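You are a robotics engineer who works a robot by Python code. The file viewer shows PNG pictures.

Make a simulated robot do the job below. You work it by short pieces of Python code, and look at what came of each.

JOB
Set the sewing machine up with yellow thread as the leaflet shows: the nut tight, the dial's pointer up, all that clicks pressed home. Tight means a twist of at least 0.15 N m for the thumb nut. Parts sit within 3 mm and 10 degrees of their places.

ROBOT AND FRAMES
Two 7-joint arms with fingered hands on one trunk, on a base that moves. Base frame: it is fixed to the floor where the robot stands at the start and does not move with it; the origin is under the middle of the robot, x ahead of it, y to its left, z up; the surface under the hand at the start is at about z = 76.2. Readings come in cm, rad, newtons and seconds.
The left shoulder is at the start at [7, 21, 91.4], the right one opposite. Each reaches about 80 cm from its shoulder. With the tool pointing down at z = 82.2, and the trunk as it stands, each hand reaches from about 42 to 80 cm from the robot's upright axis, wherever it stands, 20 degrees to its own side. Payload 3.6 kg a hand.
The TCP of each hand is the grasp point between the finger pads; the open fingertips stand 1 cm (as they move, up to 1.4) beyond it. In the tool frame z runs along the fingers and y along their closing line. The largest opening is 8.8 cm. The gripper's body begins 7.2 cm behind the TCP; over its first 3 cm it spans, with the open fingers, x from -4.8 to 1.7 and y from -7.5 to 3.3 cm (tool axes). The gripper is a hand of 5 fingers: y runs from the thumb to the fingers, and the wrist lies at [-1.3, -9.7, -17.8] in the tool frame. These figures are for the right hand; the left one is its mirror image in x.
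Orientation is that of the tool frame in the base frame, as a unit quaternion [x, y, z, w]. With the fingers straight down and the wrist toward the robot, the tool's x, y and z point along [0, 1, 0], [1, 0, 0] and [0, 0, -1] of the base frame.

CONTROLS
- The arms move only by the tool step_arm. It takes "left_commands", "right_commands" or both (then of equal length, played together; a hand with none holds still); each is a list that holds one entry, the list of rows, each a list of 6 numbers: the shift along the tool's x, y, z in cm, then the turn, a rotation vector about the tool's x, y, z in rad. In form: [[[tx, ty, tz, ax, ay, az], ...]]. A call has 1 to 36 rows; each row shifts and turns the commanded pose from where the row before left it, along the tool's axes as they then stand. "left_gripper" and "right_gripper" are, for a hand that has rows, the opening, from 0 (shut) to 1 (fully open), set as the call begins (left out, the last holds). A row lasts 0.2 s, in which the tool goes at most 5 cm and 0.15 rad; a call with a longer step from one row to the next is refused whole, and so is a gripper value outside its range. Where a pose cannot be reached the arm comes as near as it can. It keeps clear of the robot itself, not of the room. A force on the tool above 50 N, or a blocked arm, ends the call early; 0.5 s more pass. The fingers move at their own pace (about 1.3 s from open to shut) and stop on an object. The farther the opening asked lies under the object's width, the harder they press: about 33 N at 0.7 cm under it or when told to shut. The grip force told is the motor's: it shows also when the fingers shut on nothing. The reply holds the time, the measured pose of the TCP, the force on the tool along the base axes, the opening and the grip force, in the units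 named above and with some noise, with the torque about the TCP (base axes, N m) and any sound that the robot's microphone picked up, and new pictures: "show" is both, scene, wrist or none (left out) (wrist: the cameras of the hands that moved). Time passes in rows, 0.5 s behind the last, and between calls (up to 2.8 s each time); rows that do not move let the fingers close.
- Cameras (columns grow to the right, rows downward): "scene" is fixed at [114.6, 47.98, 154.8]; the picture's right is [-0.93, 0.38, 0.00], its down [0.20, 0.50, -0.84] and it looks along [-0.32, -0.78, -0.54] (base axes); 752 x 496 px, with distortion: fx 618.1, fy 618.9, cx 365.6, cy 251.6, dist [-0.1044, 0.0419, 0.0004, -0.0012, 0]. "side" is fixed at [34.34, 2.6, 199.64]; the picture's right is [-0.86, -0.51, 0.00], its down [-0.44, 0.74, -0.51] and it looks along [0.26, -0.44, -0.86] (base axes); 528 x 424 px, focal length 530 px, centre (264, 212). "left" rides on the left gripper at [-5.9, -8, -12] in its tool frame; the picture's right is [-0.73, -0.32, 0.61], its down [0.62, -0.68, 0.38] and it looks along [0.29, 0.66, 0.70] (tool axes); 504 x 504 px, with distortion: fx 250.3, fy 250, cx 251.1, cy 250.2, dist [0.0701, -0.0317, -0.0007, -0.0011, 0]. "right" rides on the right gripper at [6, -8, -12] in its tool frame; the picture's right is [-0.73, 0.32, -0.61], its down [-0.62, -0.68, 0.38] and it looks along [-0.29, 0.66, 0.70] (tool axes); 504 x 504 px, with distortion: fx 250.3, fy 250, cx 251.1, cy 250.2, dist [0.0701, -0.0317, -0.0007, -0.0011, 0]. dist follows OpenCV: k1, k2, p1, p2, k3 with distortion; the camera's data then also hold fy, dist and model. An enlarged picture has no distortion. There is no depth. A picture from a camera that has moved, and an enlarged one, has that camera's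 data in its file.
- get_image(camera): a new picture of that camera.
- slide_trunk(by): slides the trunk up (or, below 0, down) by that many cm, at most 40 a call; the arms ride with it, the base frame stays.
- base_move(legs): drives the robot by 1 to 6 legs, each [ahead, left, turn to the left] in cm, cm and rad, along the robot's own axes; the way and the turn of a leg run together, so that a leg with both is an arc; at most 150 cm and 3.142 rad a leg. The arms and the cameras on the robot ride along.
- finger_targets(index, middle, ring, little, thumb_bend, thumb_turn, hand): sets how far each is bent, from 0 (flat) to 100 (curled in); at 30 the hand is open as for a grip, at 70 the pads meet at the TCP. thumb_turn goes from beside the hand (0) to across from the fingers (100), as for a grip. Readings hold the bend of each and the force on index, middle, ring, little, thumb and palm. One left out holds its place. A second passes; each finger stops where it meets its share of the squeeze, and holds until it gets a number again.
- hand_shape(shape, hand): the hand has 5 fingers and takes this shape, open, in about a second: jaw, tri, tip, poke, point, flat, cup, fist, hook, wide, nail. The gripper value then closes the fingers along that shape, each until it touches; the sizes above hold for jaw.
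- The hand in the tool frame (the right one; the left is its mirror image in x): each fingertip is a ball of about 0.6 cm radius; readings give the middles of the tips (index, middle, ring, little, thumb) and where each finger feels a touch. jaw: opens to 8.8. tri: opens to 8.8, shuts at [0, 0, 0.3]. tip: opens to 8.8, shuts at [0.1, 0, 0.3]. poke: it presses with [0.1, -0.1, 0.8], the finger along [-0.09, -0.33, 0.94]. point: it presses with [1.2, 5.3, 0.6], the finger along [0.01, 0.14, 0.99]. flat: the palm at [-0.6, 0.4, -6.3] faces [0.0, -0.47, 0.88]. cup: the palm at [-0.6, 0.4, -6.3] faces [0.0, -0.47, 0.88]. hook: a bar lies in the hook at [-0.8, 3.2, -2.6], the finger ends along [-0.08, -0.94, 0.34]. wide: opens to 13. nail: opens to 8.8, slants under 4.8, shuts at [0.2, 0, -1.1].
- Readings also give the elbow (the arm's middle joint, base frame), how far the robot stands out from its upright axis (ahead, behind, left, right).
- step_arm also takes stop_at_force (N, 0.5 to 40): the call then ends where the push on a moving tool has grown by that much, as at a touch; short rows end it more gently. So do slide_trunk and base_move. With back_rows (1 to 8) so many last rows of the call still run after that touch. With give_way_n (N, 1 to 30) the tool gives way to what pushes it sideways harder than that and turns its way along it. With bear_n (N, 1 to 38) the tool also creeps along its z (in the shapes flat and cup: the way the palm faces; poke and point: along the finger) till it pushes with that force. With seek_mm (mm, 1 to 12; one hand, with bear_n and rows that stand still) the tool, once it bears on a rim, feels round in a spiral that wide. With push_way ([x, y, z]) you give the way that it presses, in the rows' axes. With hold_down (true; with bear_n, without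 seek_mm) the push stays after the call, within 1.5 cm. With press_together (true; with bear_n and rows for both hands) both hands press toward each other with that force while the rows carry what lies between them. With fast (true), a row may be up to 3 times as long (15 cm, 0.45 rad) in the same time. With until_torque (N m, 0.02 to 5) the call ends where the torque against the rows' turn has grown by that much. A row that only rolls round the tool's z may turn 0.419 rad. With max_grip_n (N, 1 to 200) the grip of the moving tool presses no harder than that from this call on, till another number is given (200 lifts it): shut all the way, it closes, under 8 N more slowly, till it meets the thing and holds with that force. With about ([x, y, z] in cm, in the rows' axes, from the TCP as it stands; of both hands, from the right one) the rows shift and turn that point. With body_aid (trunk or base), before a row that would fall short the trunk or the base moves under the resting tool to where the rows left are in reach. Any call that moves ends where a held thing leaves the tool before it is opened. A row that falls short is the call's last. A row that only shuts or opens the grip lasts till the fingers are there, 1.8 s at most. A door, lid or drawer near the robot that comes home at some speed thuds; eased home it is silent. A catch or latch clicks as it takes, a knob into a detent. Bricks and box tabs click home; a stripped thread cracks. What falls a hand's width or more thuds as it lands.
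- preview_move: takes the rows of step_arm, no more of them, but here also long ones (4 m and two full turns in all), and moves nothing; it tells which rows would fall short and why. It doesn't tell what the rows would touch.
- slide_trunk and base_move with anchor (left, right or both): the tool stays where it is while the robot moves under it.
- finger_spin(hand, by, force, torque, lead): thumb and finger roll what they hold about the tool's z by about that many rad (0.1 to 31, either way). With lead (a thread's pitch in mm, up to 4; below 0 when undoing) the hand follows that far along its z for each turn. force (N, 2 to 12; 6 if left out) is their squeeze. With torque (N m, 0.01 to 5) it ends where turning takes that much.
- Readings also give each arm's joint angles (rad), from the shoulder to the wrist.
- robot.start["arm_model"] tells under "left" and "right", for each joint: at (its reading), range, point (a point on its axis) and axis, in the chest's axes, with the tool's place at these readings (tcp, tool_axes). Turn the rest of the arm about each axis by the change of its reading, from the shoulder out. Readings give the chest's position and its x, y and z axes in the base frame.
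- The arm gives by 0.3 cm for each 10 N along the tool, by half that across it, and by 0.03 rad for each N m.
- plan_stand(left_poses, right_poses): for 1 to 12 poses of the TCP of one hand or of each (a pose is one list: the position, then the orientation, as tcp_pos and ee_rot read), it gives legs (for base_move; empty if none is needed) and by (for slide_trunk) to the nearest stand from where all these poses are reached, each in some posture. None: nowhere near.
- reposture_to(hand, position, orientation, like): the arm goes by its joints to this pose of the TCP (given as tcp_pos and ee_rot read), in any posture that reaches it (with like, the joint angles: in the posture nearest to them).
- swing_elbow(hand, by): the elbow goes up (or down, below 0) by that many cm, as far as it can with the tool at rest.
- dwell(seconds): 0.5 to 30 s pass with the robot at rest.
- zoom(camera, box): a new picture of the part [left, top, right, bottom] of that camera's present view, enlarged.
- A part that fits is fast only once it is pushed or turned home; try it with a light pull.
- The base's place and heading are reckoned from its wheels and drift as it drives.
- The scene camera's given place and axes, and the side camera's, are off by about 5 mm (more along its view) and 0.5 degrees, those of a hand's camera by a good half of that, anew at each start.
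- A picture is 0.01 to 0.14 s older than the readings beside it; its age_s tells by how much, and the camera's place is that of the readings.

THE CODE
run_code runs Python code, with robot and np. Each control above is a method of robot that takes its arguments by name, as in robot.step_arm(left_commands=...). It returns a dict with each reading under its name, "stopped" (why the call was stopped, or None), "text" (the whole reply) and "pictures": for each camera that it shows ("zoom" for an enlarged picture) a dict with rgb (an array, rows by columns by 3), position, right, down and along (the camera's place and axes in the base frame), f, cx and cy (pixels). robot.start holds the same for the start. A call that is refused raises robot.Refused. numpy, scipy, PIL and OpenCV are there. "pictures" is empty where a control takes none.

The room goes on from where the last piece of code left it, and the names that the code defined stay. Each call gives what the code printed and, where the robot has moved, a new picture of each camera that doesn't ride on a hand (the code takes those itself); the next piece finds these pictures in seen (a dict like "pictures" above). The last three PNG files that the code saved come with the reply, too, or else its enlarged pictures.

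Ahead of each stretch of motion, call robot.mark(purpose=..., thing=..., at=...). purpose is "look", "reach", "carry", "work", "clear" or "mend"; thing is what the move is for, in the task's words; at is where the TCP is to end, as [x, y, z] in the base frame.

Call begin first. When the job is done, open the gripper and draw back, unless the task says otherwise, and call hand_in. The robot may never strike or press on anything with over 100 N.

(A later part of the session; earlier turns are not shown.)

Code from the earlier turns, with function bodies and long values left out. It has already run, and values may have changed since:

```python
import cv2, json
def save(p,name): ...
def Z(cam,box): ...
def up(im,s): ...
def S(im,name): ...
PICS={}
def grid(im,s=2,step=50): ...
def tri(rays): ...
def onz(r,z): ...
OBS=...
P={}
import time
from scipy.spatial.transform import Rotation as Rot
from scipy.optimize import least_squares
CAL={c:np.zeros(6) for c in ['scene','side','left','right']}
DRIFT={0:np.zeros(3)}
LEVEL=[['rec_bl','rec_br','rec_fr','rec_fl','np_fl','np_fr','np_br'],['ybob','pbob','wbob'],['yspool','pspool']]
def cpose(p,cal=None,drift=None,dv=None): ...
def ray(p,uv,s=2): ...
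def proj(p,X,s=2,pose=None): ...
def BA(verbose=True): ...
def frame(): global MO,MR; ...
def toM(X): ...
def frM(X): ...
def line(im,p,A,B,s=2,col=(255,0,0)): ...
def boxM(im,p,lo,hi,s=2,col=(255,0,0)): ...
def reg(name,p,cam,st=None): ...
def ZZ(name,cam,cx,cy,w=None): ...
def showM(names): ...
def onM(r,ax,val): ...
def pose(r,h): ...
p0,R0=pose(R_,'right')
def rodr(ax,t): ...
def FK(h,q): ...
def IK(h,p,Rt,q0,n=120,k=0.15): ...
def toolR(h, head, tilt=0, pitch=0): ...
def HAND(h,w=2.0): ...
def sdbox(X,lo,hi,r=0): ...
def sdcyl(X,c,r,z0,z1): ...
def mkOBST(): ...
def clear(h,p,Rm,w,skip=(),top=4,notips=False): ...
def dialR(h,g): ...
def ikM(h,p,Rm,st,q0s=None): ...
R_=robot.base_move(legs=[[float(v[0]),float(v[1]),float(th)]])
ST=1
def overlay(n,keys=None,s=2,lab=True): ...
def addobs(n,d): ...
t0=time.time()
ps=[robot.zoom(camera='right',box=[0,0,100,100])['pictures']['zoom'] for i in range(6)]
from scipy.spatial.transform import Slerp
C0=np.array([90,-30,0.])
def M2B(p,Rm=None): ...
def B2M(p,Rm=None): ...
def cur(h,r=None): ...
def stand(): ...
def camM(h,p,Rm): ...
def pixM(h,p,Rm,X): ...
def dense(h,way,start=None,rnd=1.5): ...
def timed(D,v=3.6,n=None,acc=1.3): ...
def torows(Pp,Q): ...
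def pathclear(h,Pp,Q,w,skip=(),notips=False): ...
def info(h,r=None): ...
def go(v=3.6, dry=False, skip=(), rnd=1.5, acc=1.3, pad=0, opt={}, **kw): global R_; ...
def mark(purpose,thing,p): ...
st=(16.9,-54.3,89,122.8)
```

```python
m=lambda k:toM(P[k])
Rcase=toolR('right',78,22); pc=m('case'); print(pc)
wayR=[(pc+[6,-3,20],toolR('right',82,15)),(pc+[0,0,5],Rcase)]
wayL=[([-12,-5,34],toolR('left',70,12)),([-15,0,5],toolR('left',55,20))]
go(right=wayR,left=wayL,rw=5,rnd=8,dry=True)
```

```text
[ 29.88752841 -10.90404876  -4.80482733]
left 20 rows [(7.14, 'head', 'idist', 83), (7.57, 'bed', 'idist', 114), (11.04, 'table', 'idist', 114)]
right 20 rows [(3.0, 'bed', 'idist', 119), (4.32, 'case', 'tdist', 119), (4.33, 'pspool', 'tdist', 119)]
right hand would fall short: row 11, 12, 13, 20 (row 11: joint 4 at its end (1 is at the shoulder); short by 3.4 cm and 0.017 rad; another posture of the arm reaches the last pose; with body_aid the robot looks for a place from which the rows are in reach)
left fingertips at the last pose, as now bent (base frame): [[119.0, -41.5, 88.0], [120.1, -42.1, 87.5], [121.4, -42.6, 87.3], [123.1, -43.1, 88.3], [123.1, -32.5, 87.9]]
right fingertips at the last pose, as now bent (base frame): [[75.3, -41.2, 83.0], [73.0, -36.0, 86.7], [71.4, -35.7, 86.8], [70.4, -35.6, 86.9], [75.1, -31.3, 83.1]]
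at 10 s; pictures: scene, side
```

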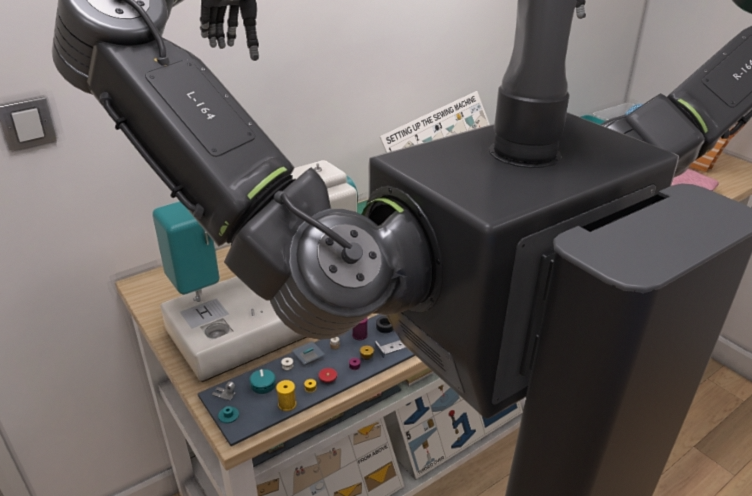

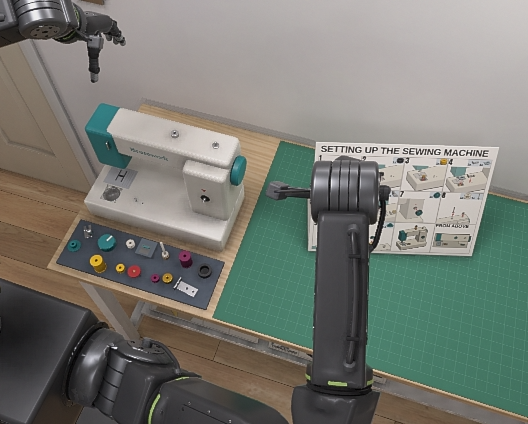

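```python
for via in [[([46,-3,40],toolR('right',95,10)),([34,-8,16],toolR('right',90,18))],[([40,-4,42],toolR('right',100,5)),([31,-9,18],toolR('right',95,15))],[([44,0,40],toolR('right',80,15)),([35,-6,18],toolR('right',75,22))]]:
    wayR=via+[(pc+[0,0,5],Rcase)]
    go(right=wayR,rw=5,rnd=8,dry=True)
```

```text
right 21 rows [(2.99, 'bed', 'idist', 132), (4.38, 'pspool', 'tdist', 132), (4.41, 'case', 'tdist', 132)]
right hand would fall short: row 18, 19, 20, 21 (row 18: joint 1, 2 at its end (1 is at the shoulder); short by 1.5 cm and 0.017 rad; another posture of the arm reaches the last pose; with body_aid the robot looks for a place from which the rows are in reach)
right fingertips at the last pose, as now bent (base frame): [[75.3, -41.2, 83.1], [73.0, -36.0, 86.7], [71.5, -35.7, 86.8], [70.4, -35.6, 87.0], [75.1, -31.3, 83.2]]
right 22 rows [(3.01, 'bed', 'idist', 137), (4.42, 'pspool', 'tdist', 137), (4.51, 'case', 'tdist', 137)]
right hand would fall short: row 19, 20, 21, 22 (row 19: joint 1, 2 at its end (1 is at the shoulder); short by 2.1 cm and 0.035 rad; another posture of the arm reaches the last pose; with body_aid the robot looks for a place from which the rows are in reach)
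right fingertips at the last pose, as now bent (base frame): [[75.3, -41.2, 83.1], [73.0, -36.0, 86.7], [71.5, -35.8, 86.8], [70.4, -35.7, 86.9], [75.1, -31.3, 83.1]]
right 22 rows [(2.96, 'bed', 'idist', 137), (4.32, 'case', 'tdist', 138), (4.33, 'pspool', 'tdist', 138)]
right hand would fall short: row 19, 20, 21, 22 (row 19: joint 1, 2 at its end (1 is at the shoulder); short by 2.3 cm and 0.0 rad; another posture of the arm reaches the last pose; with body_aid the robot looks for a place from which the rows are in reach)
right fingertips at the last pose, as now bent (base frame): [[75.3, -41.2, 83.0], [73.0, -36.0, 86.7], [71.5, -35.7, 86.8], [70.4, -35.6, 86.9], [75.1, -31.3, 83.1]]
at 10 s; pictures: scene, side
```

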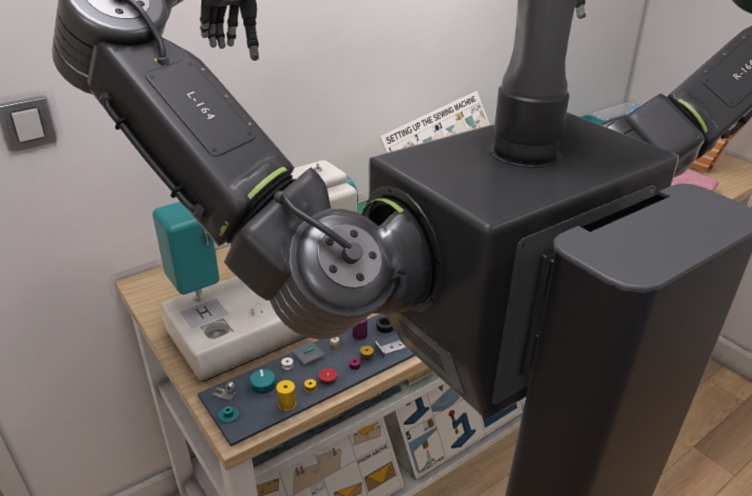

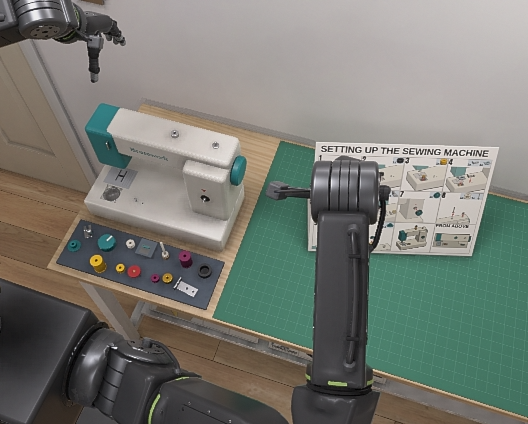

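```python
def FKM(h,q):
    c,Rc=stand(); t,Rm,pts,_=FK(h,q); return Rc@t+c,Rc@Rm,pts@Rc.T+c
def IKM(h,p,Rm,q0):
    c,Rc=stand(); q,err,mg,pts=IK(h,Rc.T@(np.array(p,float)-c),Rc.T@Rm,q0); return q,err,mg,pts@Rc.T+c
print(FKM('right',R_['right_joint angles'])[0],cur('right')[0])
pv=pc+[4,-3,17]; Rv=toolR('right',80,20)
q,err,mg,pts=IKM('right',pv,Rv,[0.9,1.1,-1.3,2,0.6,-1,1.4]); print(q.round(2),err,mg)
q0=np.array(R_['right_joint angles'])
for t in np.linspace(0,1,9):
    p,Rm,pts=FKM('right',q0+(q-q0)*t); print(p.round(1),pts[3].round(0),clear('right',p,Rm,8,top=1))
```

```text
[ 58.21814016 -17.60308919  51.85891399] [ 58.59503032 -17.2156813   51.80471968]
[ 0.83  1.2  -1.27  2.46  0.46 -1.15  1.67] 4.028462847573222e-14 0.05123852722508504
[ 58.2 -17.6  51.9] [ 64. -53.  56.] [(44.11, 'arm', 'idist')]
[ 61.3 -16.   44.7] [ 66. -52.  52.] [(41.28, 'arm', 'idist')]
[ 62.3 -14.6  37.4] [ 67. -50.  49.] [(38.15, 'col', 'idist')]
[ 61.4 -13.4  30.5] [ 68. -49.  46.] [(34.44, 'col', 'idist')]
[ 58.7 -12.3  24.4] [ 69. -47.  42.] [(29.19, 'table', 'idist')]
[ 54.2 -11.5  19.4] [ 69. -45.  39.] [(24.2, 'table', 'idist')]
[ 48.3 -11.3  15.5] [ 68. -42.  36.] [(19.29, 'col', 'iprox')]
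[ 41.4 -12.   13.1] [ 67. -40.  33.] [(13.41, 'col', 'idist')]
[ 33.9 -13.9  12.2] [ 66. -37.  31.] [(10.45, 'col', 'idist')]
at 10 s; pictures: none, as the robot has not moved
```

```python
pv=pc+[0.5,-0.5,8]; Rv=Rcase
q,err,mg,pts=IKM('right',pv,Rv,[0.6,1.0,-1.2,2,0.3,-1,1.5]); print(q.round(2),err,mg)
mn=99
for t in np.linspace(0,1,11):
    p,Rm,pts=FKM('right',q0+(q-q0)*t); c=clear('right',p,Rm,8.8,top=1); print(p.round(1),c); mn=min(mn,c[0][0])
assert mn>1.2
mark('reach','bobbin case',pc)
pb,Rb=M2B(pv,Rv)
R_=robot.reposture_to(hand='right',position=pb.tolist(),orientation=Rot.from_matrix(Rb).as_quat().tolist(),like=q.tolist()); info('right')
mark('reach','bobbin cover',[-15,0,5])
go(left=wayL,rnd=8)
ZZ('rF2','right',252,252,504); ZZ('lF2','left',252,252,504)
S(overlay('rF2',lab=False),'a.png');S(overlay('lF2',lab=False),'b.png')
```

```text
[ 0.43  0.91 -1.05  2.2   0.21 -1.09  1.58] 3.509068542386262e-14 0.3165144467417069
[ 58.2 -17.6  51.9] [(43.95, 'arm', 'idist')]
[ 61.5 -15.3  45.5] [(41.48, 'arm', 'idist')]
[ 63.3 -13.4  38.8] [(39.11, 'arm', 'idist')]
[ 63.7 -11.8  32.1] [(36.47, 'col', 'idist')]
[ 62.7 -10.6  25.5] [(30.11, 'table', 'idist')]
[60.2 -9.6 19.3] [(23.97, 'table', 'idist')]
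[56.4 -8.9 13.9] [(18.6, 'table', 'idist')]
[51.3 -8.7  9.4] [(14.18, 'table', 'idist')]
[45.1 -8.9  6. ] [(10.92, 'table', 'idist')]
[38.  -9.8  3.8] [(7.83, 'bed', 'idist')]
[ 30.4 -11.4   3.2] [(3.31, 'bed', 'idist')]
right M [ 30.45 -11.3    3.17] F [-0.4  0.6  0.4] w 8.82 grip 0.1 ff [0.0, 0.1, 0.0, 0.0, 0.1, 0.0] q [ 0.39  0.89 -1.    2.19  0.2  -1.11  1.55]
   tips [0.02, 4.85, 0.18] [0.03, -4.99, 0.11] stopped None {}
left M [-15.08  -0.19   5.03] F [-0.5  0.2 -0.6] w 8.77 grip 0.0 ff [0.0, 0.0, 0.0, 0.0, 0.1, 0.0] q [ 1.31  1.06 -1.81  1.26  2.41 -0.72 -0.8 ]
   tips [-0.52, 4.83, 0.25] [0.03, -5.0, 0.09] stopped None {"left joints allow a turn about the tool's z of": [0.698, -0.349]}
at 18 s; pictures: scene, side, a.png, b.png
```

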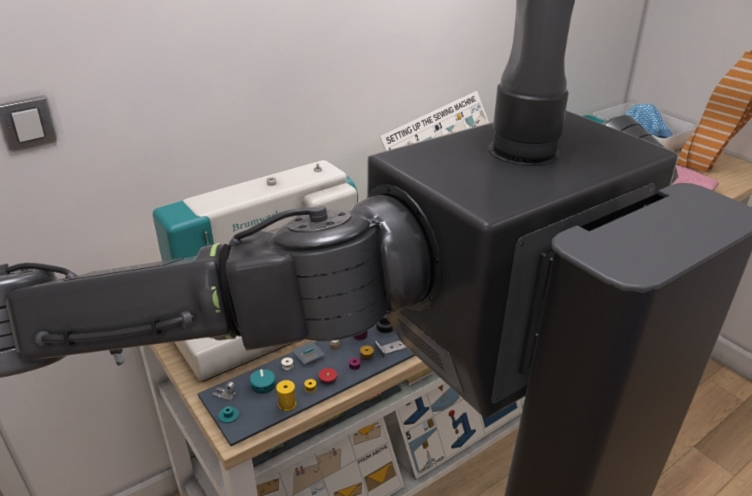

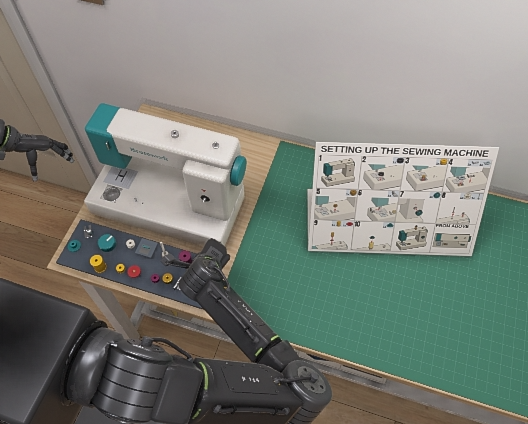

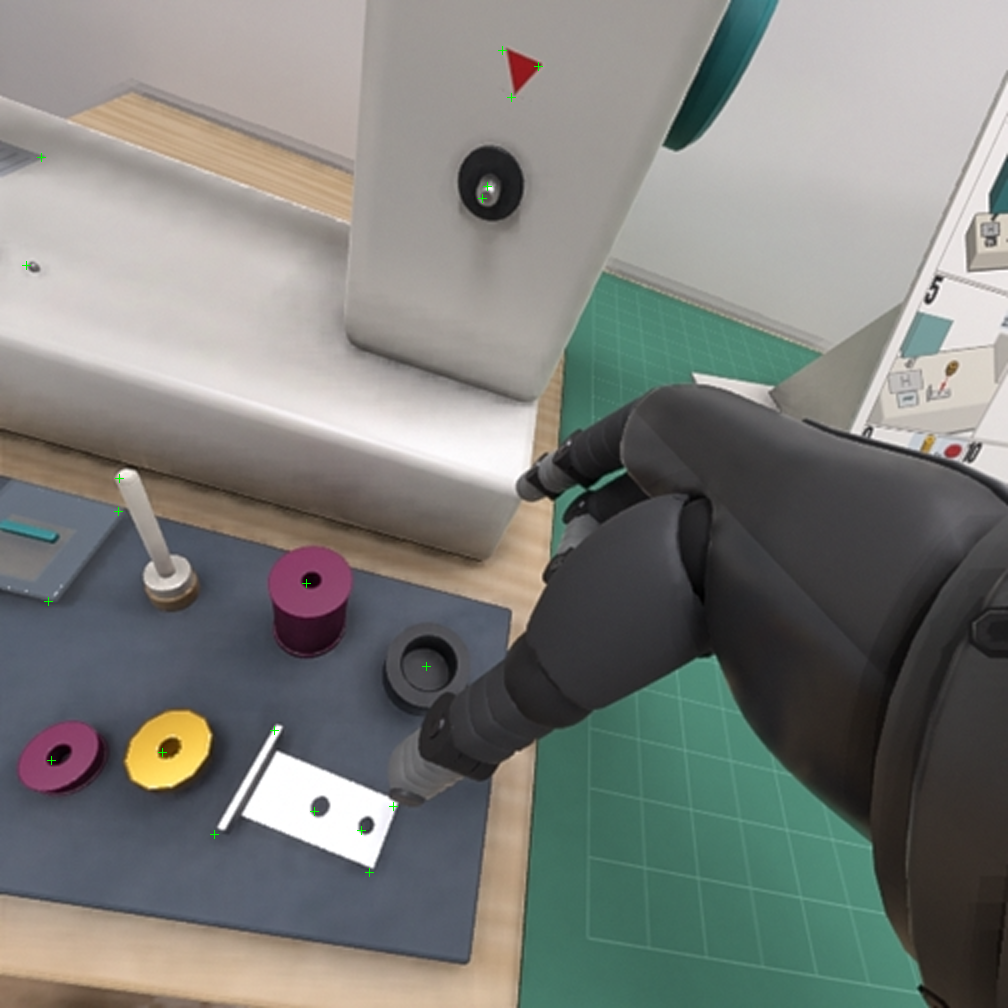

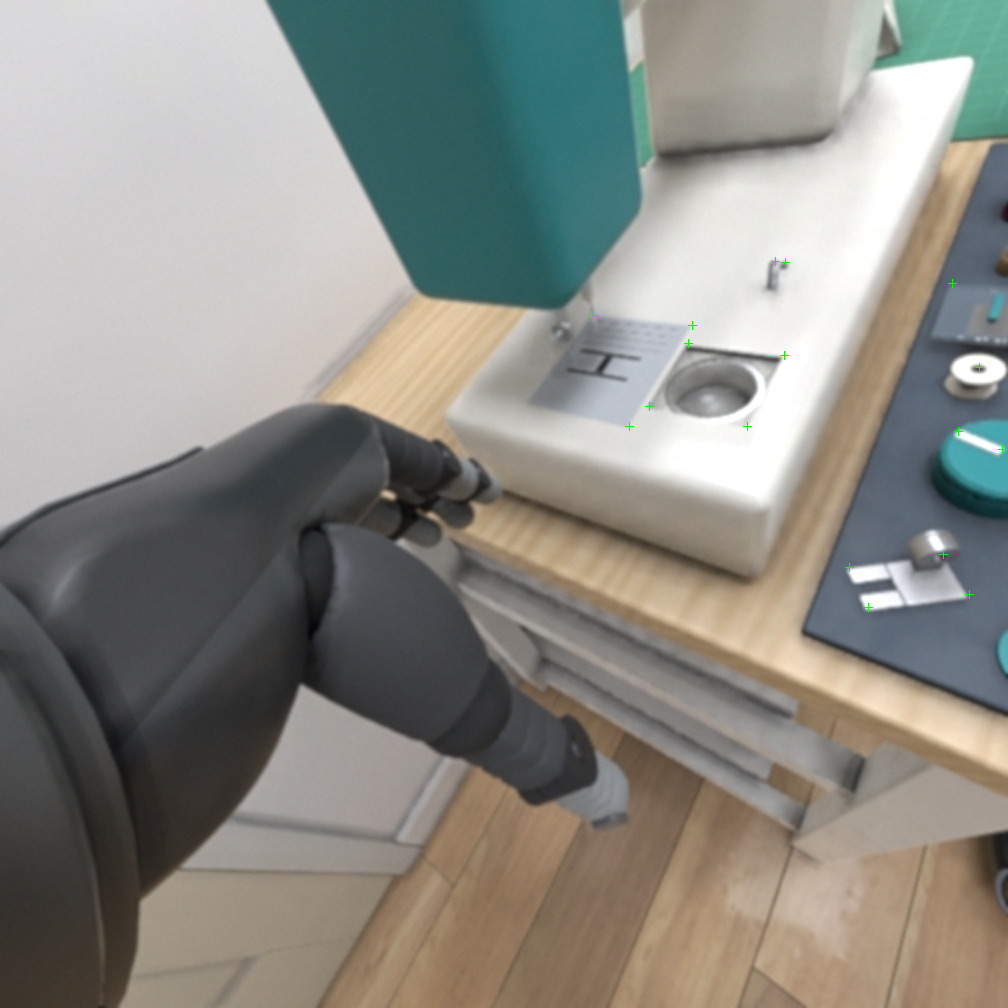

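```python
S(overlay(ZZ('r5','right',165,355,180) and 'r5',lab=False),'a.png')
S(overlay(ZZ('r6','right',245,65,110) and 'r6',lab=False),'b.png')
S(overlay(ZZ('r7','right',70,310,180) and 'r7',lab=False),'c.png')
```

```text
at 18 s; pictures: a.png, b.png, c.png
```

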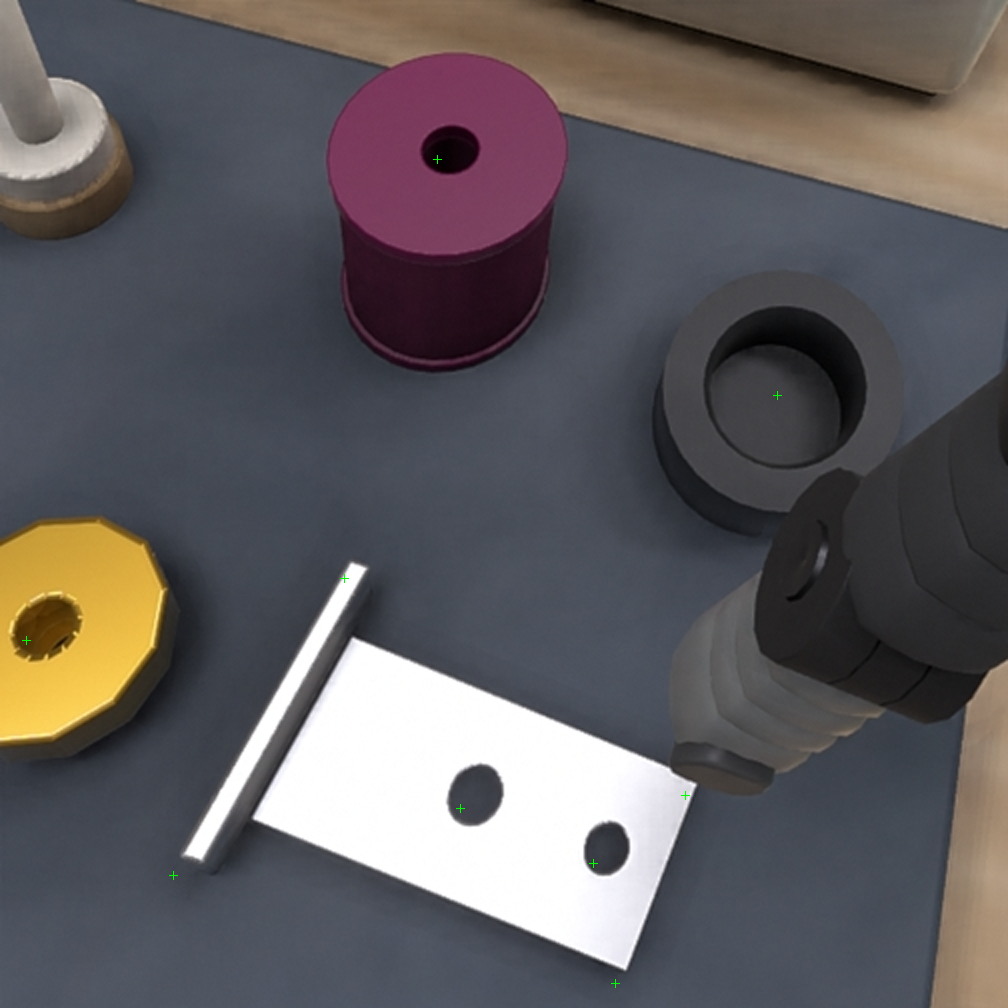

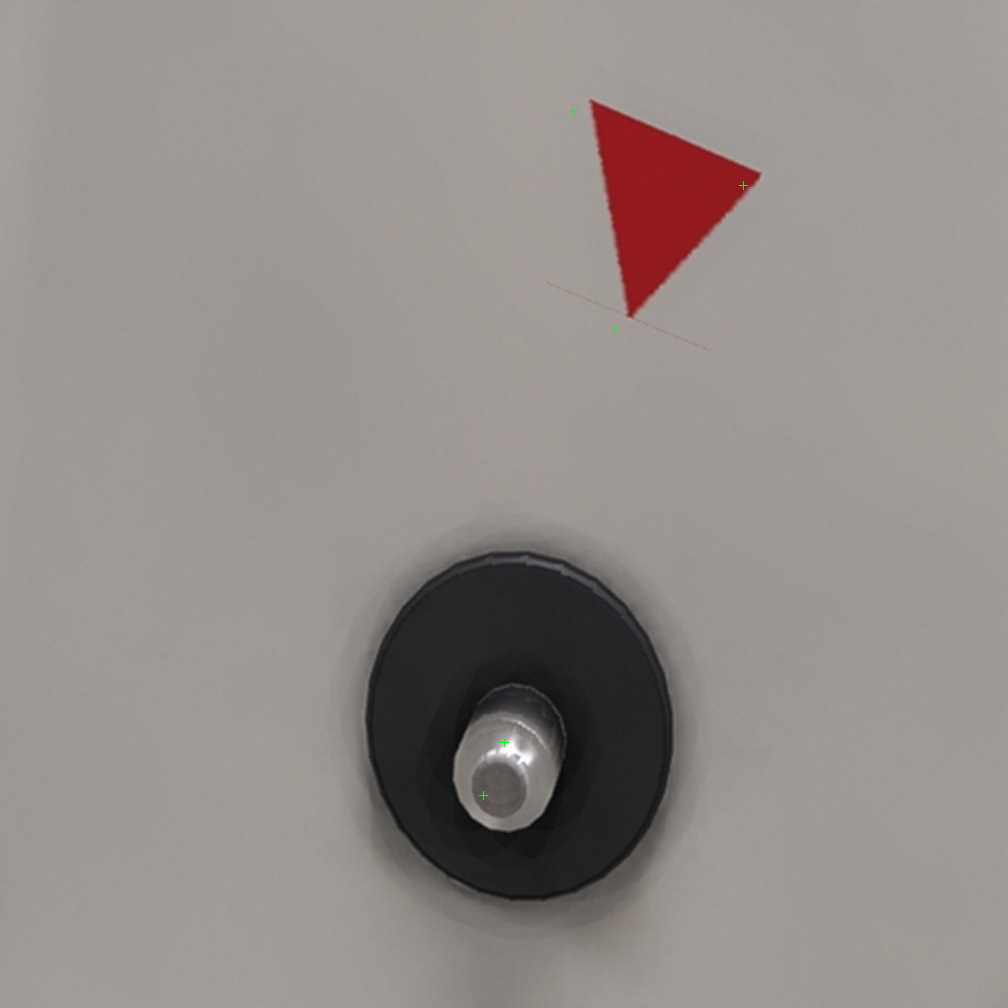

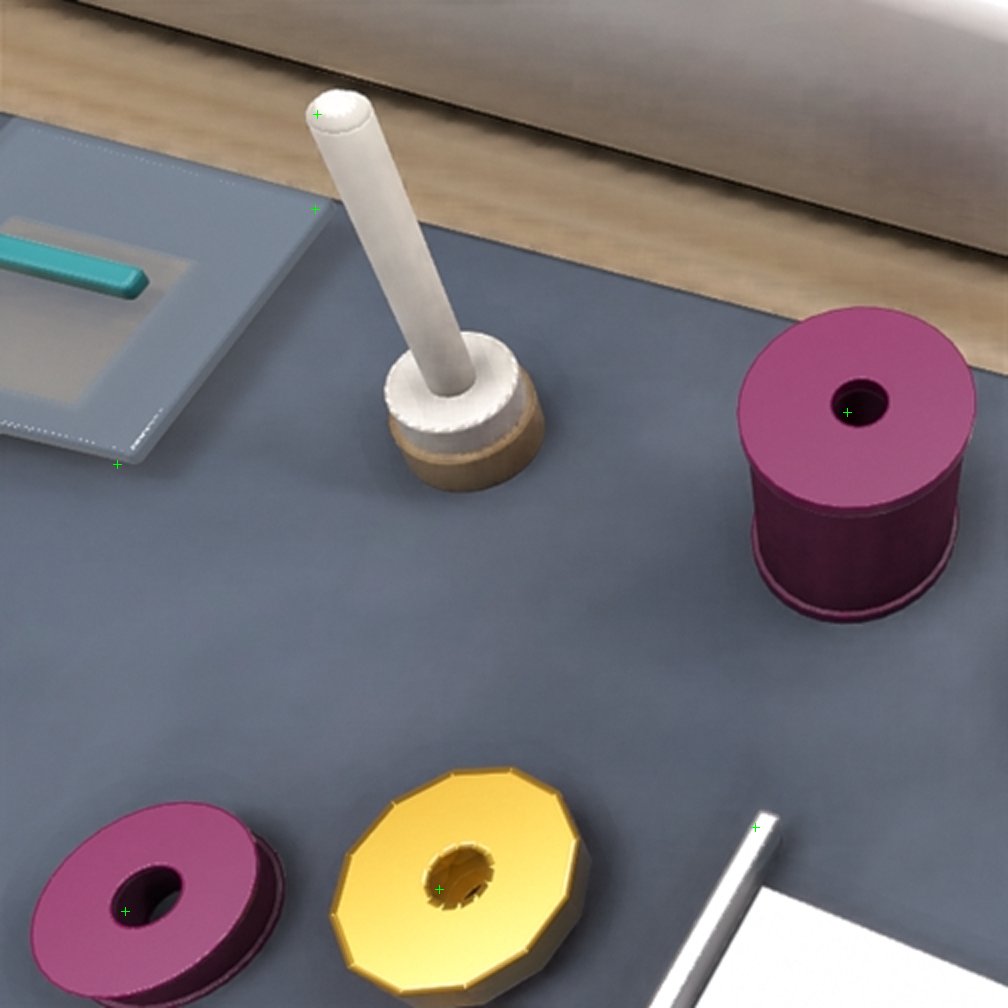

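```python
S(overlay(ZZ('l4','left',335,170,140) and 'l4',lab=False),'a.png')
S(overlay(ZZ('l5','left',440,240,160) and 'l5',lab=False),'b.png')
S(overlay(ZZ('sdL','side',44,160) and 'sdL',lab=False),'c.png')
```

```text
at 18 s; pictures: a.png, b.png, c.png
```

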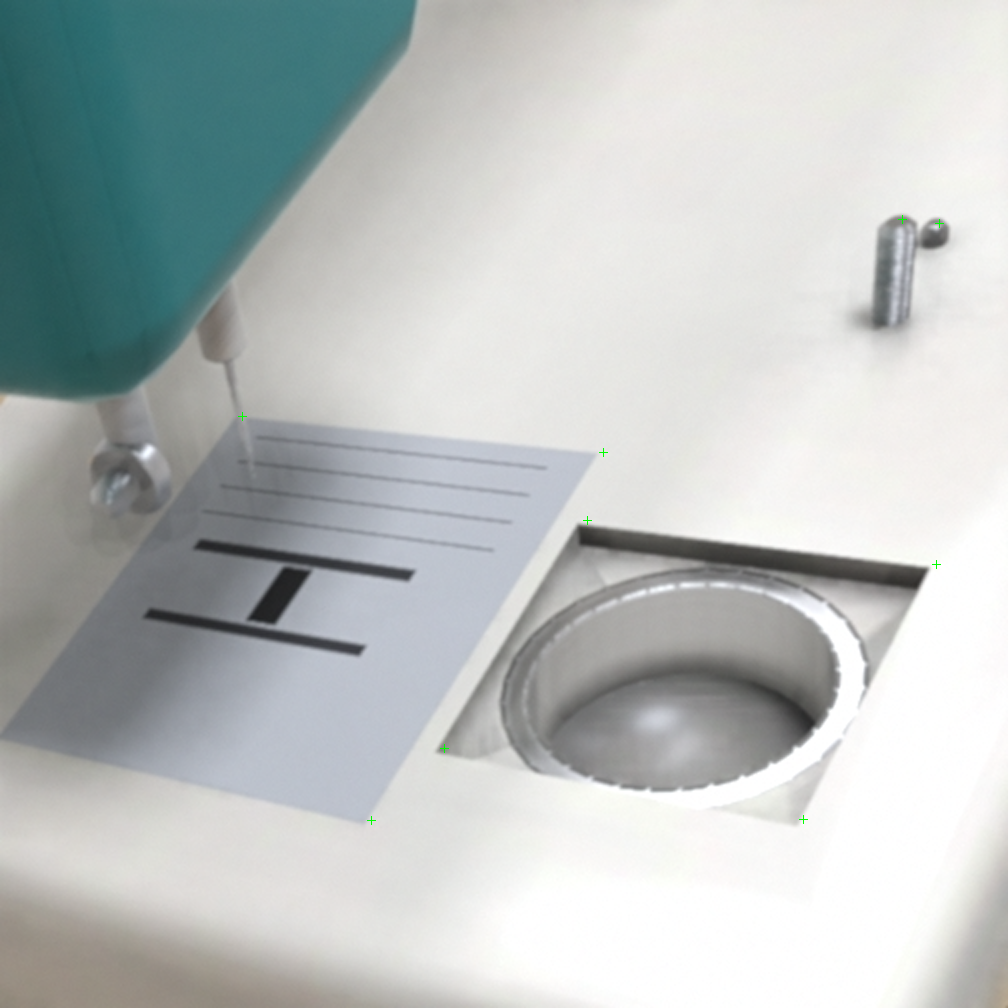

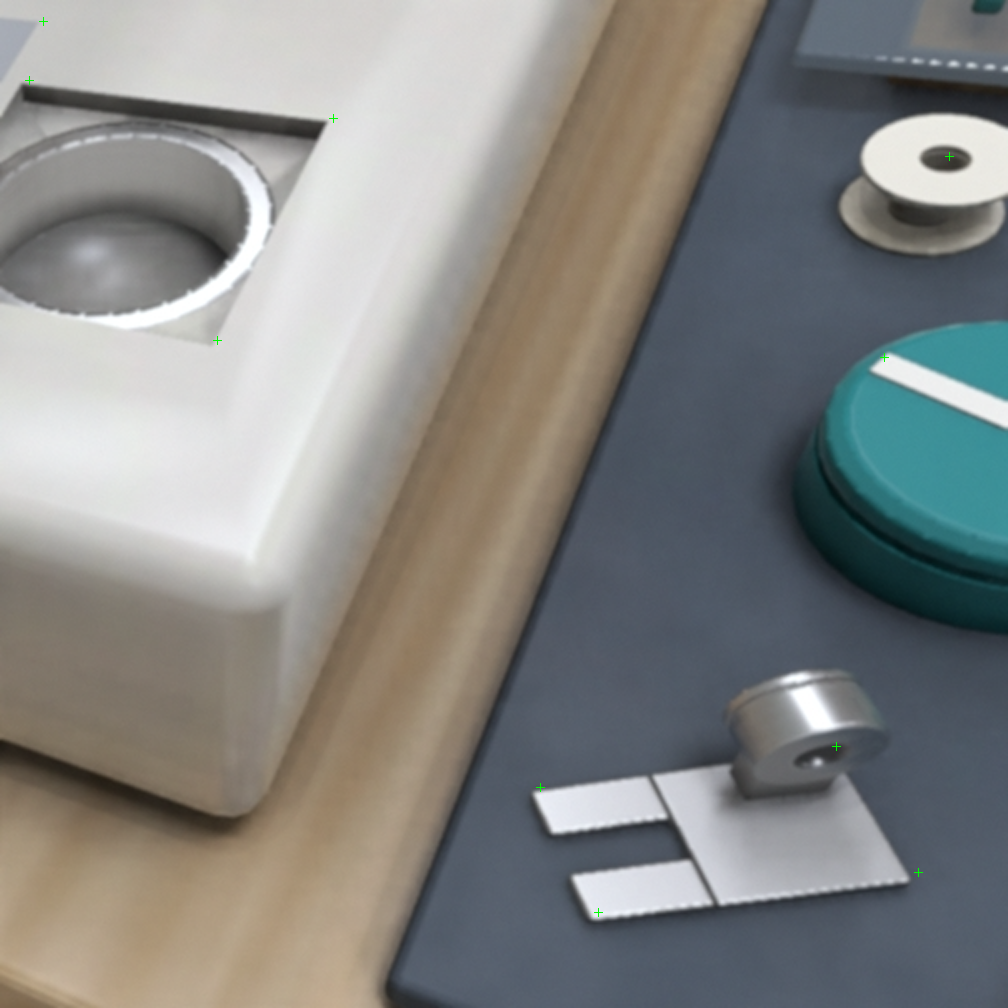

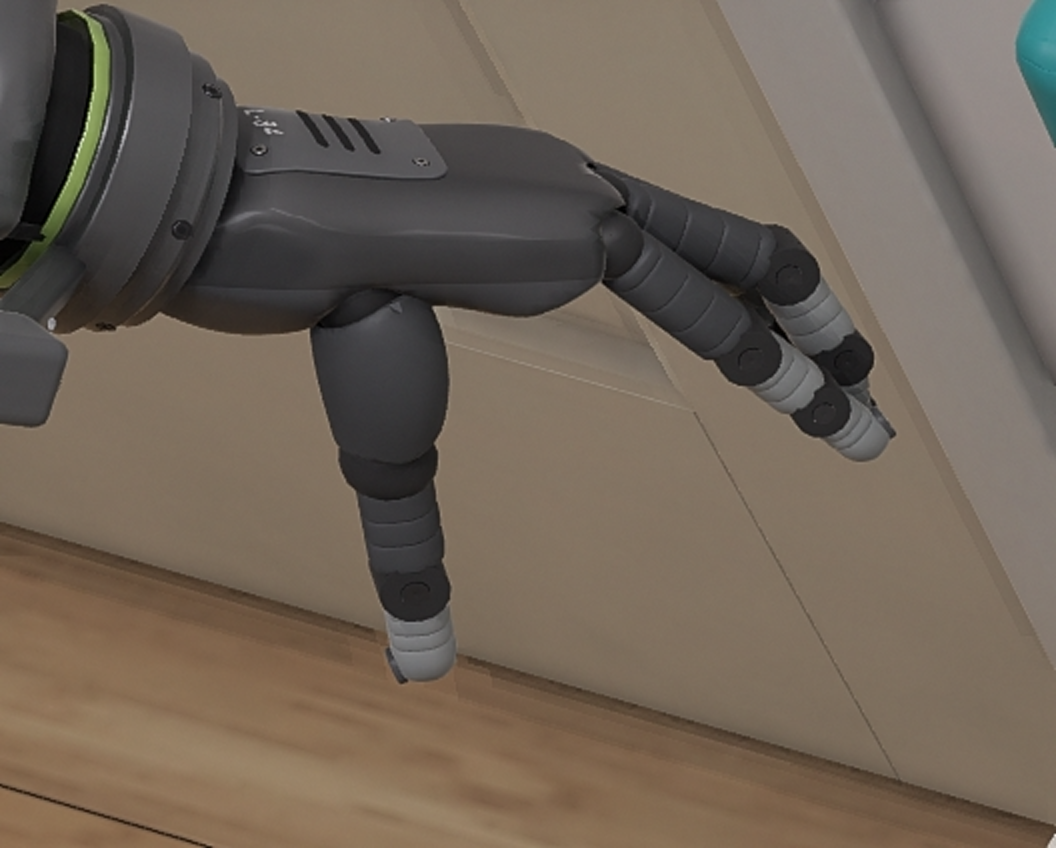

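```python
addobs('r5',{'pspool':(450,149),'case':(785,386),'nut':(46,626),'g_h1':(475,794),'g_h2':(606,848),'g_c2':(627,969),'g_c1':(697,786),'g_f1':(359,564),'g_f2':(191,858)})
addobs('r6',{'tri_l':(590,99),'tri_r':(762,174),'tri_tip':(629,319),'shaft_tip':(498,789),'shaft_disc':(519,729)})
addobs('r7',{'pbob':(146,896),'cov2':(140,457),'cov1':(333,202),'pintop':(336,103)})
addobs('l4',{'np_fr':(598,453),'np_fl':(364,823),'np_br':(238,418),'rec_br':(579,523),'rec_fr':(930,568),'rec_bl':(436,751),'rec_fl':(797,826),'stud':(899,219),'dowel':(937,223)})
addobs('l5',{'wbob':(945,158),'ptr_out':(879,362),'foot_toeR':(532,791),'foot_toeL':(593,919),'foot_heelL':(909,880)})
OBS['rec_fl']=[o for o in OBS['rec_fl'] if o[0]!='r2']; OBS['rec_fr']=[o for o in OBS['rec_fr'] if o[0]!='r2']
HOBS=[]
def hob(n,h,ps,st,d):
    for k,uv in d.items(): HOBS.append((n,h,ps,st,k,np.array(uv,float)))
hob('scR2','right',(p0,R0),0,{'s1':(759,322),'s2':(905,198),'s3':(668,276)})
hob('sdR2','right',(p0,R0),0,{'s1':(509,319),'s2':(690,350),'s3':(577,192)})
hob('scL','left',pose(robot.start,'left'),0,{'s3':(1052,94)})
hob('sdL','left',pose(R_,'left'),1,{'s1':(421,162),'s2':(259,150)})
HF={'s1':np.array([-.06,-.11,-10.]),'s2':np.array([-.04,-2.65,-11.77]),'s3':np.array([-2.49,-.13,-9.97])}
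PICS['scR2']['cam']='scene';PICS['scL']['cam']='scene';PICS['sdR2']['cam']='side'
DV={}
def pkey(p): return (p['cam'],)+tuple(np.round(p['position'],2))+tuple(np.round(p['along'],4))
def BA(verbose=True,sp=0.04,sr=0.001):
    keys=[k for k in OBS if len(OBS[k])>=2]; cams=list(CAL); hf=list(HF)
    names=sorted(set(n for k in keys for n,_ in OBS[k])|set(o[0] for o in HOBS))
    pks=sorted(set(pkey(PICS[n]) for n in names if PICS[n]['cam'] in('left','right')))
    sts=[s for s in DRIFT if s!=0]
    for k in keys:
        if k not in P: P[k]=tri([ray(n,uv) for n,uv in OBS[k]])[0]
    x0=np.concatenate([CAL[c] for c in cams]+[DRIFT[s] for s in sts]+[DV.get(k,np.zeros(6)) for k in pks]+[HF[k] for k in hf]+[P[k] for k in keys])
    j1=24+3*len(sts); j2=j1+6*len(pks); j3=j2+3*len(hf)
    G={n:[] for n in names}
    for i,k in enumerate(keys):
        for n,uv in OBS[k]:
            dist=np.linalg.norm(P[k]-PICS[n]['position']); sg=np.hypot(1.0,(0.012 if k not in ROUGH else 0.04)*2*PICS[n]['f']/dist)
            G[n].append((i,uv[0],uv[1],sg))
    G={n:np.array(v).reshape(-1,4) for n,v in G.items()}
    def un(x):
        cal={c:x[6*i:6*i+6] for i,c in enumerate(cams)}; dr={0:np.zeros(3)}
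        for i,s in enumerate(sts): dr[s]=x[24+3*i:27+3*i]
        return cal,dr,dict(zip(pks,x[j1:j2].reshape(-1,6))),dict(zip(hf,x[j2:j3].reshape(-1,3))),x[j3:].reshape(-1,3)
    cache={}
    def f(x):
        cal,dr,dv,hfp,pts=un(x); r=[]; poses={}
        for n in names:
            p=PICS[n]; d=dv.get(PK[n]); ck=(PK[n],cal[p['cam']].tobytes(),dr[p['st']].tobytes(),None if d is None else d.tobytes())
            if ck not in cache: cache[ck]=cpose(p,cal,dr,d)
            poses[n]=cache[ck]; g=G[n]
            if len(g): r.append(((proj(n,pts[g[:,0].astype(int)],pose=poses[n]).reshape(-1,2)-g[:,1:3])/g[:,3:]).ravel())
        for n,h,(pp,Rr),st_,k,uv in HOBS:
            X=pp+Rr@(hfp[k]*([1,1,1] if h=='right' else [-1,1,1])); d=dr[st_]; X=rodr([0,0,1],d[2])@(X-C0)+C0+[d[0],d[1],0]
            r.append((proj(n,X,pose=poses[n])-uv)/4)
        for c in cams:
            r.append(cal[c]/(np.array([.3,.3,.5,.005,.005,.005]) if c in('scene','side') else np.array([.18,.18,.25,.003,.003,.003])))
        r.append((x[j1:j2].reshape(-1,6)/np.array([sp]*3+[sr]*3)).ravel())
        for g in LEVEL:
            z=np.array([pts[keys.index(k),2] for k in g]); r.append((z-z.mean())/0.01)
        return np.concatenate(r)
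    PK={n:pkey(PICS[n]) for n in names}
    s=least_squares(f,x0,loss='soft_l1',f_scale=2,x_scale='jac',max_nfev=30)
    cal,dr,dv,hfp,pts=un(s.x); CAL.update(cal); DRIFT.update(dr); DV.update(dv); HF.update(hfp); P.update(dict(zip(keys,pts)))
    for n,p in PICS.items(): p['dv']=DV.get(pkey(p))
    frame()
    print('cost',round(s.cost,1),'n',len(s.fun),'drift',DRIFT[ST].round(4),'MO',MO.round(2))
    for c in cams: print(c,CAL[c][:3].round(2),np.degrees(CAL[c][3:]).round(2))
    for k in pks: print(k[:4],DV[k][:3].round(2),np.degrees(DV[k][3:]).round(2))
    if verbose:
        for k in keys: print(k,toM(P[k]).round(2),[round(float(np.linalg.norm(proj(n,P[k])-uv)),1) for n,uv in OBS[k]])
        print(HF)
ROUGH={'stud','dowel','pintop','cov1','cov2','cov3','g_f1','g_f2','felt','shaft_disc','foot_toeL','foot_toeR','foot_heelL','foot_heelR'}
t0=time.time();BA();print(time.time()-t0)
```

```text
cost 86.4 n 450 drift [-0.139  -0.3945 -0.0042] MO [106.66 -41.26  82.92]
scene [0.19 0.43 0.08] [ 0.07  0.04 -0.13]
side [-0.05  0.09 -0.18] [ 0.23 -0.1  -0.27]
left [-0.27 -0.38  0.29] [ 0.05 -0.4   0.37]
right [-0.25  0.04  0.13] [ 0.2  -0.04  0.32]
('left', np.float64(48.5), np.float64(0.76), np.float64(110.91)) [ 0.01  0.01 -0.01] [-0.    0.01  0.02]
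('left', np.float64(88.89), np.float64(-38.81), np.float64(142.52)) [-0.03 -0.    0.01] [ 0.04 -0.05  0.03]
('left', np.float64(122.91), np.float64(-29.14), np.float64(101.13)) [ 0.   -0.02  0.  ] [-0.03  0.   -0.02]
('right', np.float64(29.34), np.float64(-35.16), np.float64(115.31)) [ 0.01 -0.06  0.01] [0.07 0.01 0.04]
('right', np.float64(49.93), np.float64(-27.83), np.float64(146.75)) [ 0.02 -0.01  0.01] [0.02 0.07 0.01]
('right', np.float64(75.45), np.float64(-28.56), np.float64(99.49)) [-0.05  0.09 -0.01] [-0.06 -0.1  -0.02]
cap [ -5.15 -14.51  -4.91] [0.4, 0.6, 0.5, 0.9, 0.6]
yspool [  4.11 -17.9   -1.99] [0.9, 0.4, 0.1, 0.2]
ybob [  9.34 -16.8   -5.04] [0.4, 0.3, 0.6, 0.7, 1.1]
wbob [ 8.75 -9.67 -5.04] [0.7, 0.9, 1.1, 0.6, 0.5, 0.8]
ptr_in [  3.02 -11.15  -4.35] [0.9, 0.9, 1.9, 1.7, 1.5]
ptr_out [ 3.63 -9.57 -4.36] [1.1, 0.8, 0.4, 1.6, 0.7, 0.3]
foot_toeL [-5.63 -8.63 -6.01] [1.1, 1.2, 0.7, 1.4]
foot_toeR [-4.   -7.51 -6.05] [0.5, 0.6, 0.2, 1.0]
foot_heelL [ -3.54 -11.62  -6.02] [1.3, 1.1, 1.1, 1.5]
foot_heelR [ -1.94 -10.51  -6.07] [0.6, 0.7, 0.7]
felt [ 13.04 -16.62  -5.1 ] [0.4, 1.2, 0.7, 0.8]
pspool [24.46 -9.97 -2.  ] [0.5, 0.2, 0.3, 0.2]
pbob [ 18.75 -16.61  -5.04] [0.6, 0.2, 1.1, 0.7, 0.6]
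nut [ 21.93 -15.89  -4.39] [0.3, 0.5, 0.4, 0.4, 0.7]
case [ 29.82 -10.93  -4.79] [1.3, 0.8, 1.5, 1.2]
pintop [18.76 -9.99  1.78] [0.4, 0.2, 1.5, 1.9]
g_h1 [ 27.2  -16.54  -5.91] [0.9, 0.4, 1.2, 0.6]
g_h2 [ 28.98 -16.84  -5.9 ] [1.0, 0.6, 1.0, 0.6]
g_c1 [ 29.93 -15.96  -5.91] [1.8, 1.8, 0.4, 1.8]
g_c2 [ 29.6  -18.    -5.98] [1.2, 1.6, 2.1, 0.5]
g_f1 [ 24.96 -14.47  -4.87] [0.4, 0.7, 0.9]
g_f2 [ 24.4  -17.77  -4.84] [0.3, 0.7, 0.5]
cov1 [15.46 -7.38 -5.14] [0.9, 1.1, 0.8, 1.4]
cov2 [ 15.48 -11.74  -5.21] [2.5, 0.7, 1.8, 2.3]
cov3 [ 11.05 -11.77  -5.19] [1.8, 2.6, 0.5]
rec_bl [-2.29  2.3  -0.  ] [1.1, 0.7, 2.4, 2.0, 0.7]
rec_br [2.28 2.28 0.01] [0.6, 0.5, 1.8, 0.6, 0.8]
rec_fr [ 2.27 -2.29  0.  ] [0.4, 1.2, 0.9, 0.4]
rec_fl [-2.27 -2.29 -0.01] [1.3, 3.5, 2.1, 2.6]
np_fl [-3.76  2.63  0.01] [1.1, 1.4, 0.2, 1.3, 0.6]
np_fr [3.74 2.63 0.01] [0.6, 1.0, 1.9, 0.2, 1.2]
np_br [3.72 8.61 0.01] [0.7, 0.5, 1.7, 0.7]
stud [ 7.21 -0.19  1.52] [1.4, 1.0, 0.6, 0.7, 1.3]
dowel [ 9.01 -0.2   0.27] [0.9, 0.8, 0.6, 1.5, 1.4]
socket [17.52  8.65 21.46] [0.3, 0.6, 0.2, 0.9]
winder_disc [27.57  8.67 20.84] [1.0, 0.7, 0.5, 1.5, 0.6]
shaft_tip [26.76 -0.    9.19] [1.0, 2.0, 2.7, 1.0]
tri_tip [26.78  1.11 11.91] [0.2, 0.7, 0.9, 1.3, 0.8]
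tri_l [26.17  1.09 12.92] [1.1, 0.0, 0.8, 0.4, 0.7]
tri_r [27.37  1.1  12.91] [0.9, 1.5, 1.0, 0.4, 1.0]
shaft_disc [26.76  1.03  9.25] [1.3, 0.5, 1.7, 0.8, 1.8]
{'s1': array([ 0.07754106,  0.08900533, -9.77175491]), 's2': array([  0.09283178,  -2.45102596, -11.55588406]), 's3': array([-2.33434854,  0.0894407 , -9.755998  ])}
8.182745933532715
at 18 s; pictures: none, as the robot has not moved
```

```python
def toolW(h,r=None,n=None):
    # tool pose in the calibrated world, tied to picture n of that hand's camera when given
    r=R_ if r is None else r
    p,Rm=pose(r,h); d=DRIFT[ST]; Rz=rodr([0,0,1],d[2]); p=Rz@(p-C0)+C0+[d[0],d[1],0]; Rm=Rz@Rm
    if n is not None and PICS[n].get('dv') is not None:
        o0,R0_=cpose(PICS[n]); o1,R1_=cpose(PICS[n],dv=PICS[n]['dv']); dR=R1_@R0_.T
        p=dR@(p-o0)+o1; Rm=dR@Rm
    return p,Rm
def poly(im,n,X,s=2,col=(255,0,0),closed=True):
    u=proj(n,X,s); cv2.polylines(im,[np.round(u*8).astype(np.int32)],closed,col,1,cv2.LINE_AA,3)
def sphere(im,n,c,r,s=2,col=(255,0,0)):
    o,_=cpose(PICS[n],dv=PICS[n].get('dv')); d=c-o; d/=np.linalg.norm(d); a=np.cross(d,[0,0,1]);a/=np.linalg.norm(a);b=np.cross(d,a)
    t=np.linspace(0,2*np.pi,60); poly(im,n,c+r*(np.outer(np.cos(t),a)+np.outer(np.sin(t),b)),s,col)
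def circM(im,n,c,r,ax=(0,0,1),s=2,col=(255,0,0)):
    ax=np.array(ax,float); a=np.cross(ax,[0.3,0.5,0.1]);a/=np.linalg.norm(a);b=np.cross(ax,a);b/=np.linalg.norm(b)
    t=np.linspace(0,2*np.pi,90); poly(im,n,frM(np.array(c)+r*(np.outer(np.cos(t),a)+np.outer(np.sin(t),b))),s,col)
def ZP(name,cam,XM,w=84):
    # enlarged picture centred on a machine-frame point
    if cam in('left','right'):
        p,Rm=cur(cam); uv,_=pixM(cam,p,Rm,XM)
    else:
        n='scF' if cam=='scene' else 'sdF'; o,Rm=cpose(PICS[n]); Y=(frM(XM)-o)@Rm; x=Y[:2]/Y[2]
        uv=np.array([365.6,251.6])+618.5*x*(1-0.1044*x@x) if cam=='scene' else np.array([264,212])+530*x
    p=ZZ(name,cam,uv[0],uv[1],w); p['dv']=DV.get(pkey(p)); return name
def tipsM(h,r=None):
    r=R_ if r is None else r; p,Rm=cur(h,r); T=np.array(r[h+'_fingertips']); return p+Rm@T[0],p+Rm@T[4]
ims=[]
for h in('right','left'):
    row=[]
    for i,X in zip((0,4),tipsM(h)):
        n=ZP('t',h,X,70); im=up(PICS[n]['rgb'],1).copy(); p,Rm=toolW(h,n=n)
        sphere(im,n,p+Rm@R_[h+'_fingertips'][i],0.6,1); row.append(im)
    ims.append(np.hstack(row))
S(np.vstack(ims),'a.png')
```

```text
at 18 s; pictures: a.png
```

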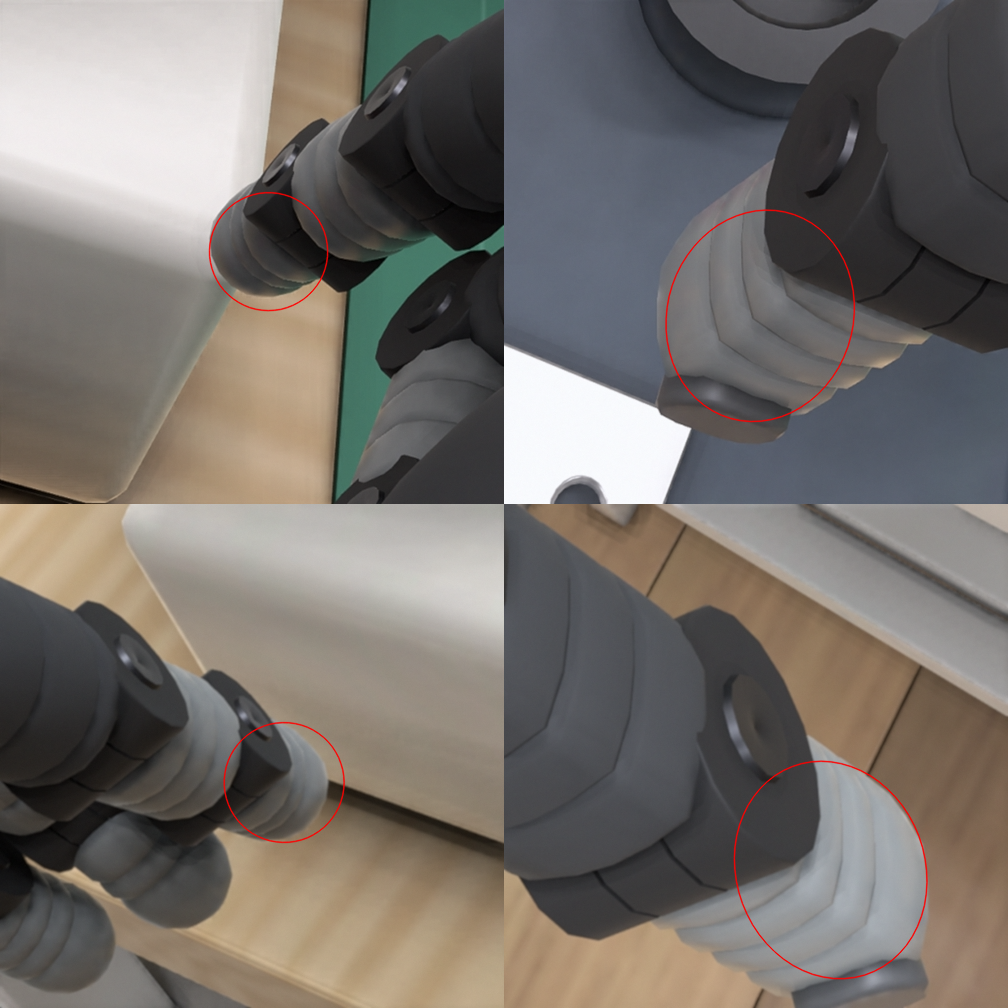

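```python
MATZ=-6.24; OB=mkOBST(); pc=m('case')
n=ZP('t','right',pc,70); im=up(PICS[n]['rgb'],2).copy()
for r_,z in[(1.8,0),(1.15,0),(1.8,-1.45),(1.08,-1.2)]: circM(im,n,pc+[0,0,z],r_)
S(im,'a.png')
im=up(PICS['l4']['rgb'],2).copy()
for r_,z in[(1.95,-.33),(2.25,-.33),(1.85,-1.8)]: circM(im,'l4',[0,0,z],r_)
S(im,'b.png')
im=up(PICS['sd3']['rgb'],2).copy()
for r_,z in[(1.95,-.33),(2.25,-.33),(1.85,-1.8)]: circM(im,'sd3',[0,0,z],r_)
S(im,'c.png')
```

```text
at 18 s; pictures: a.png, b.png, c.png
```

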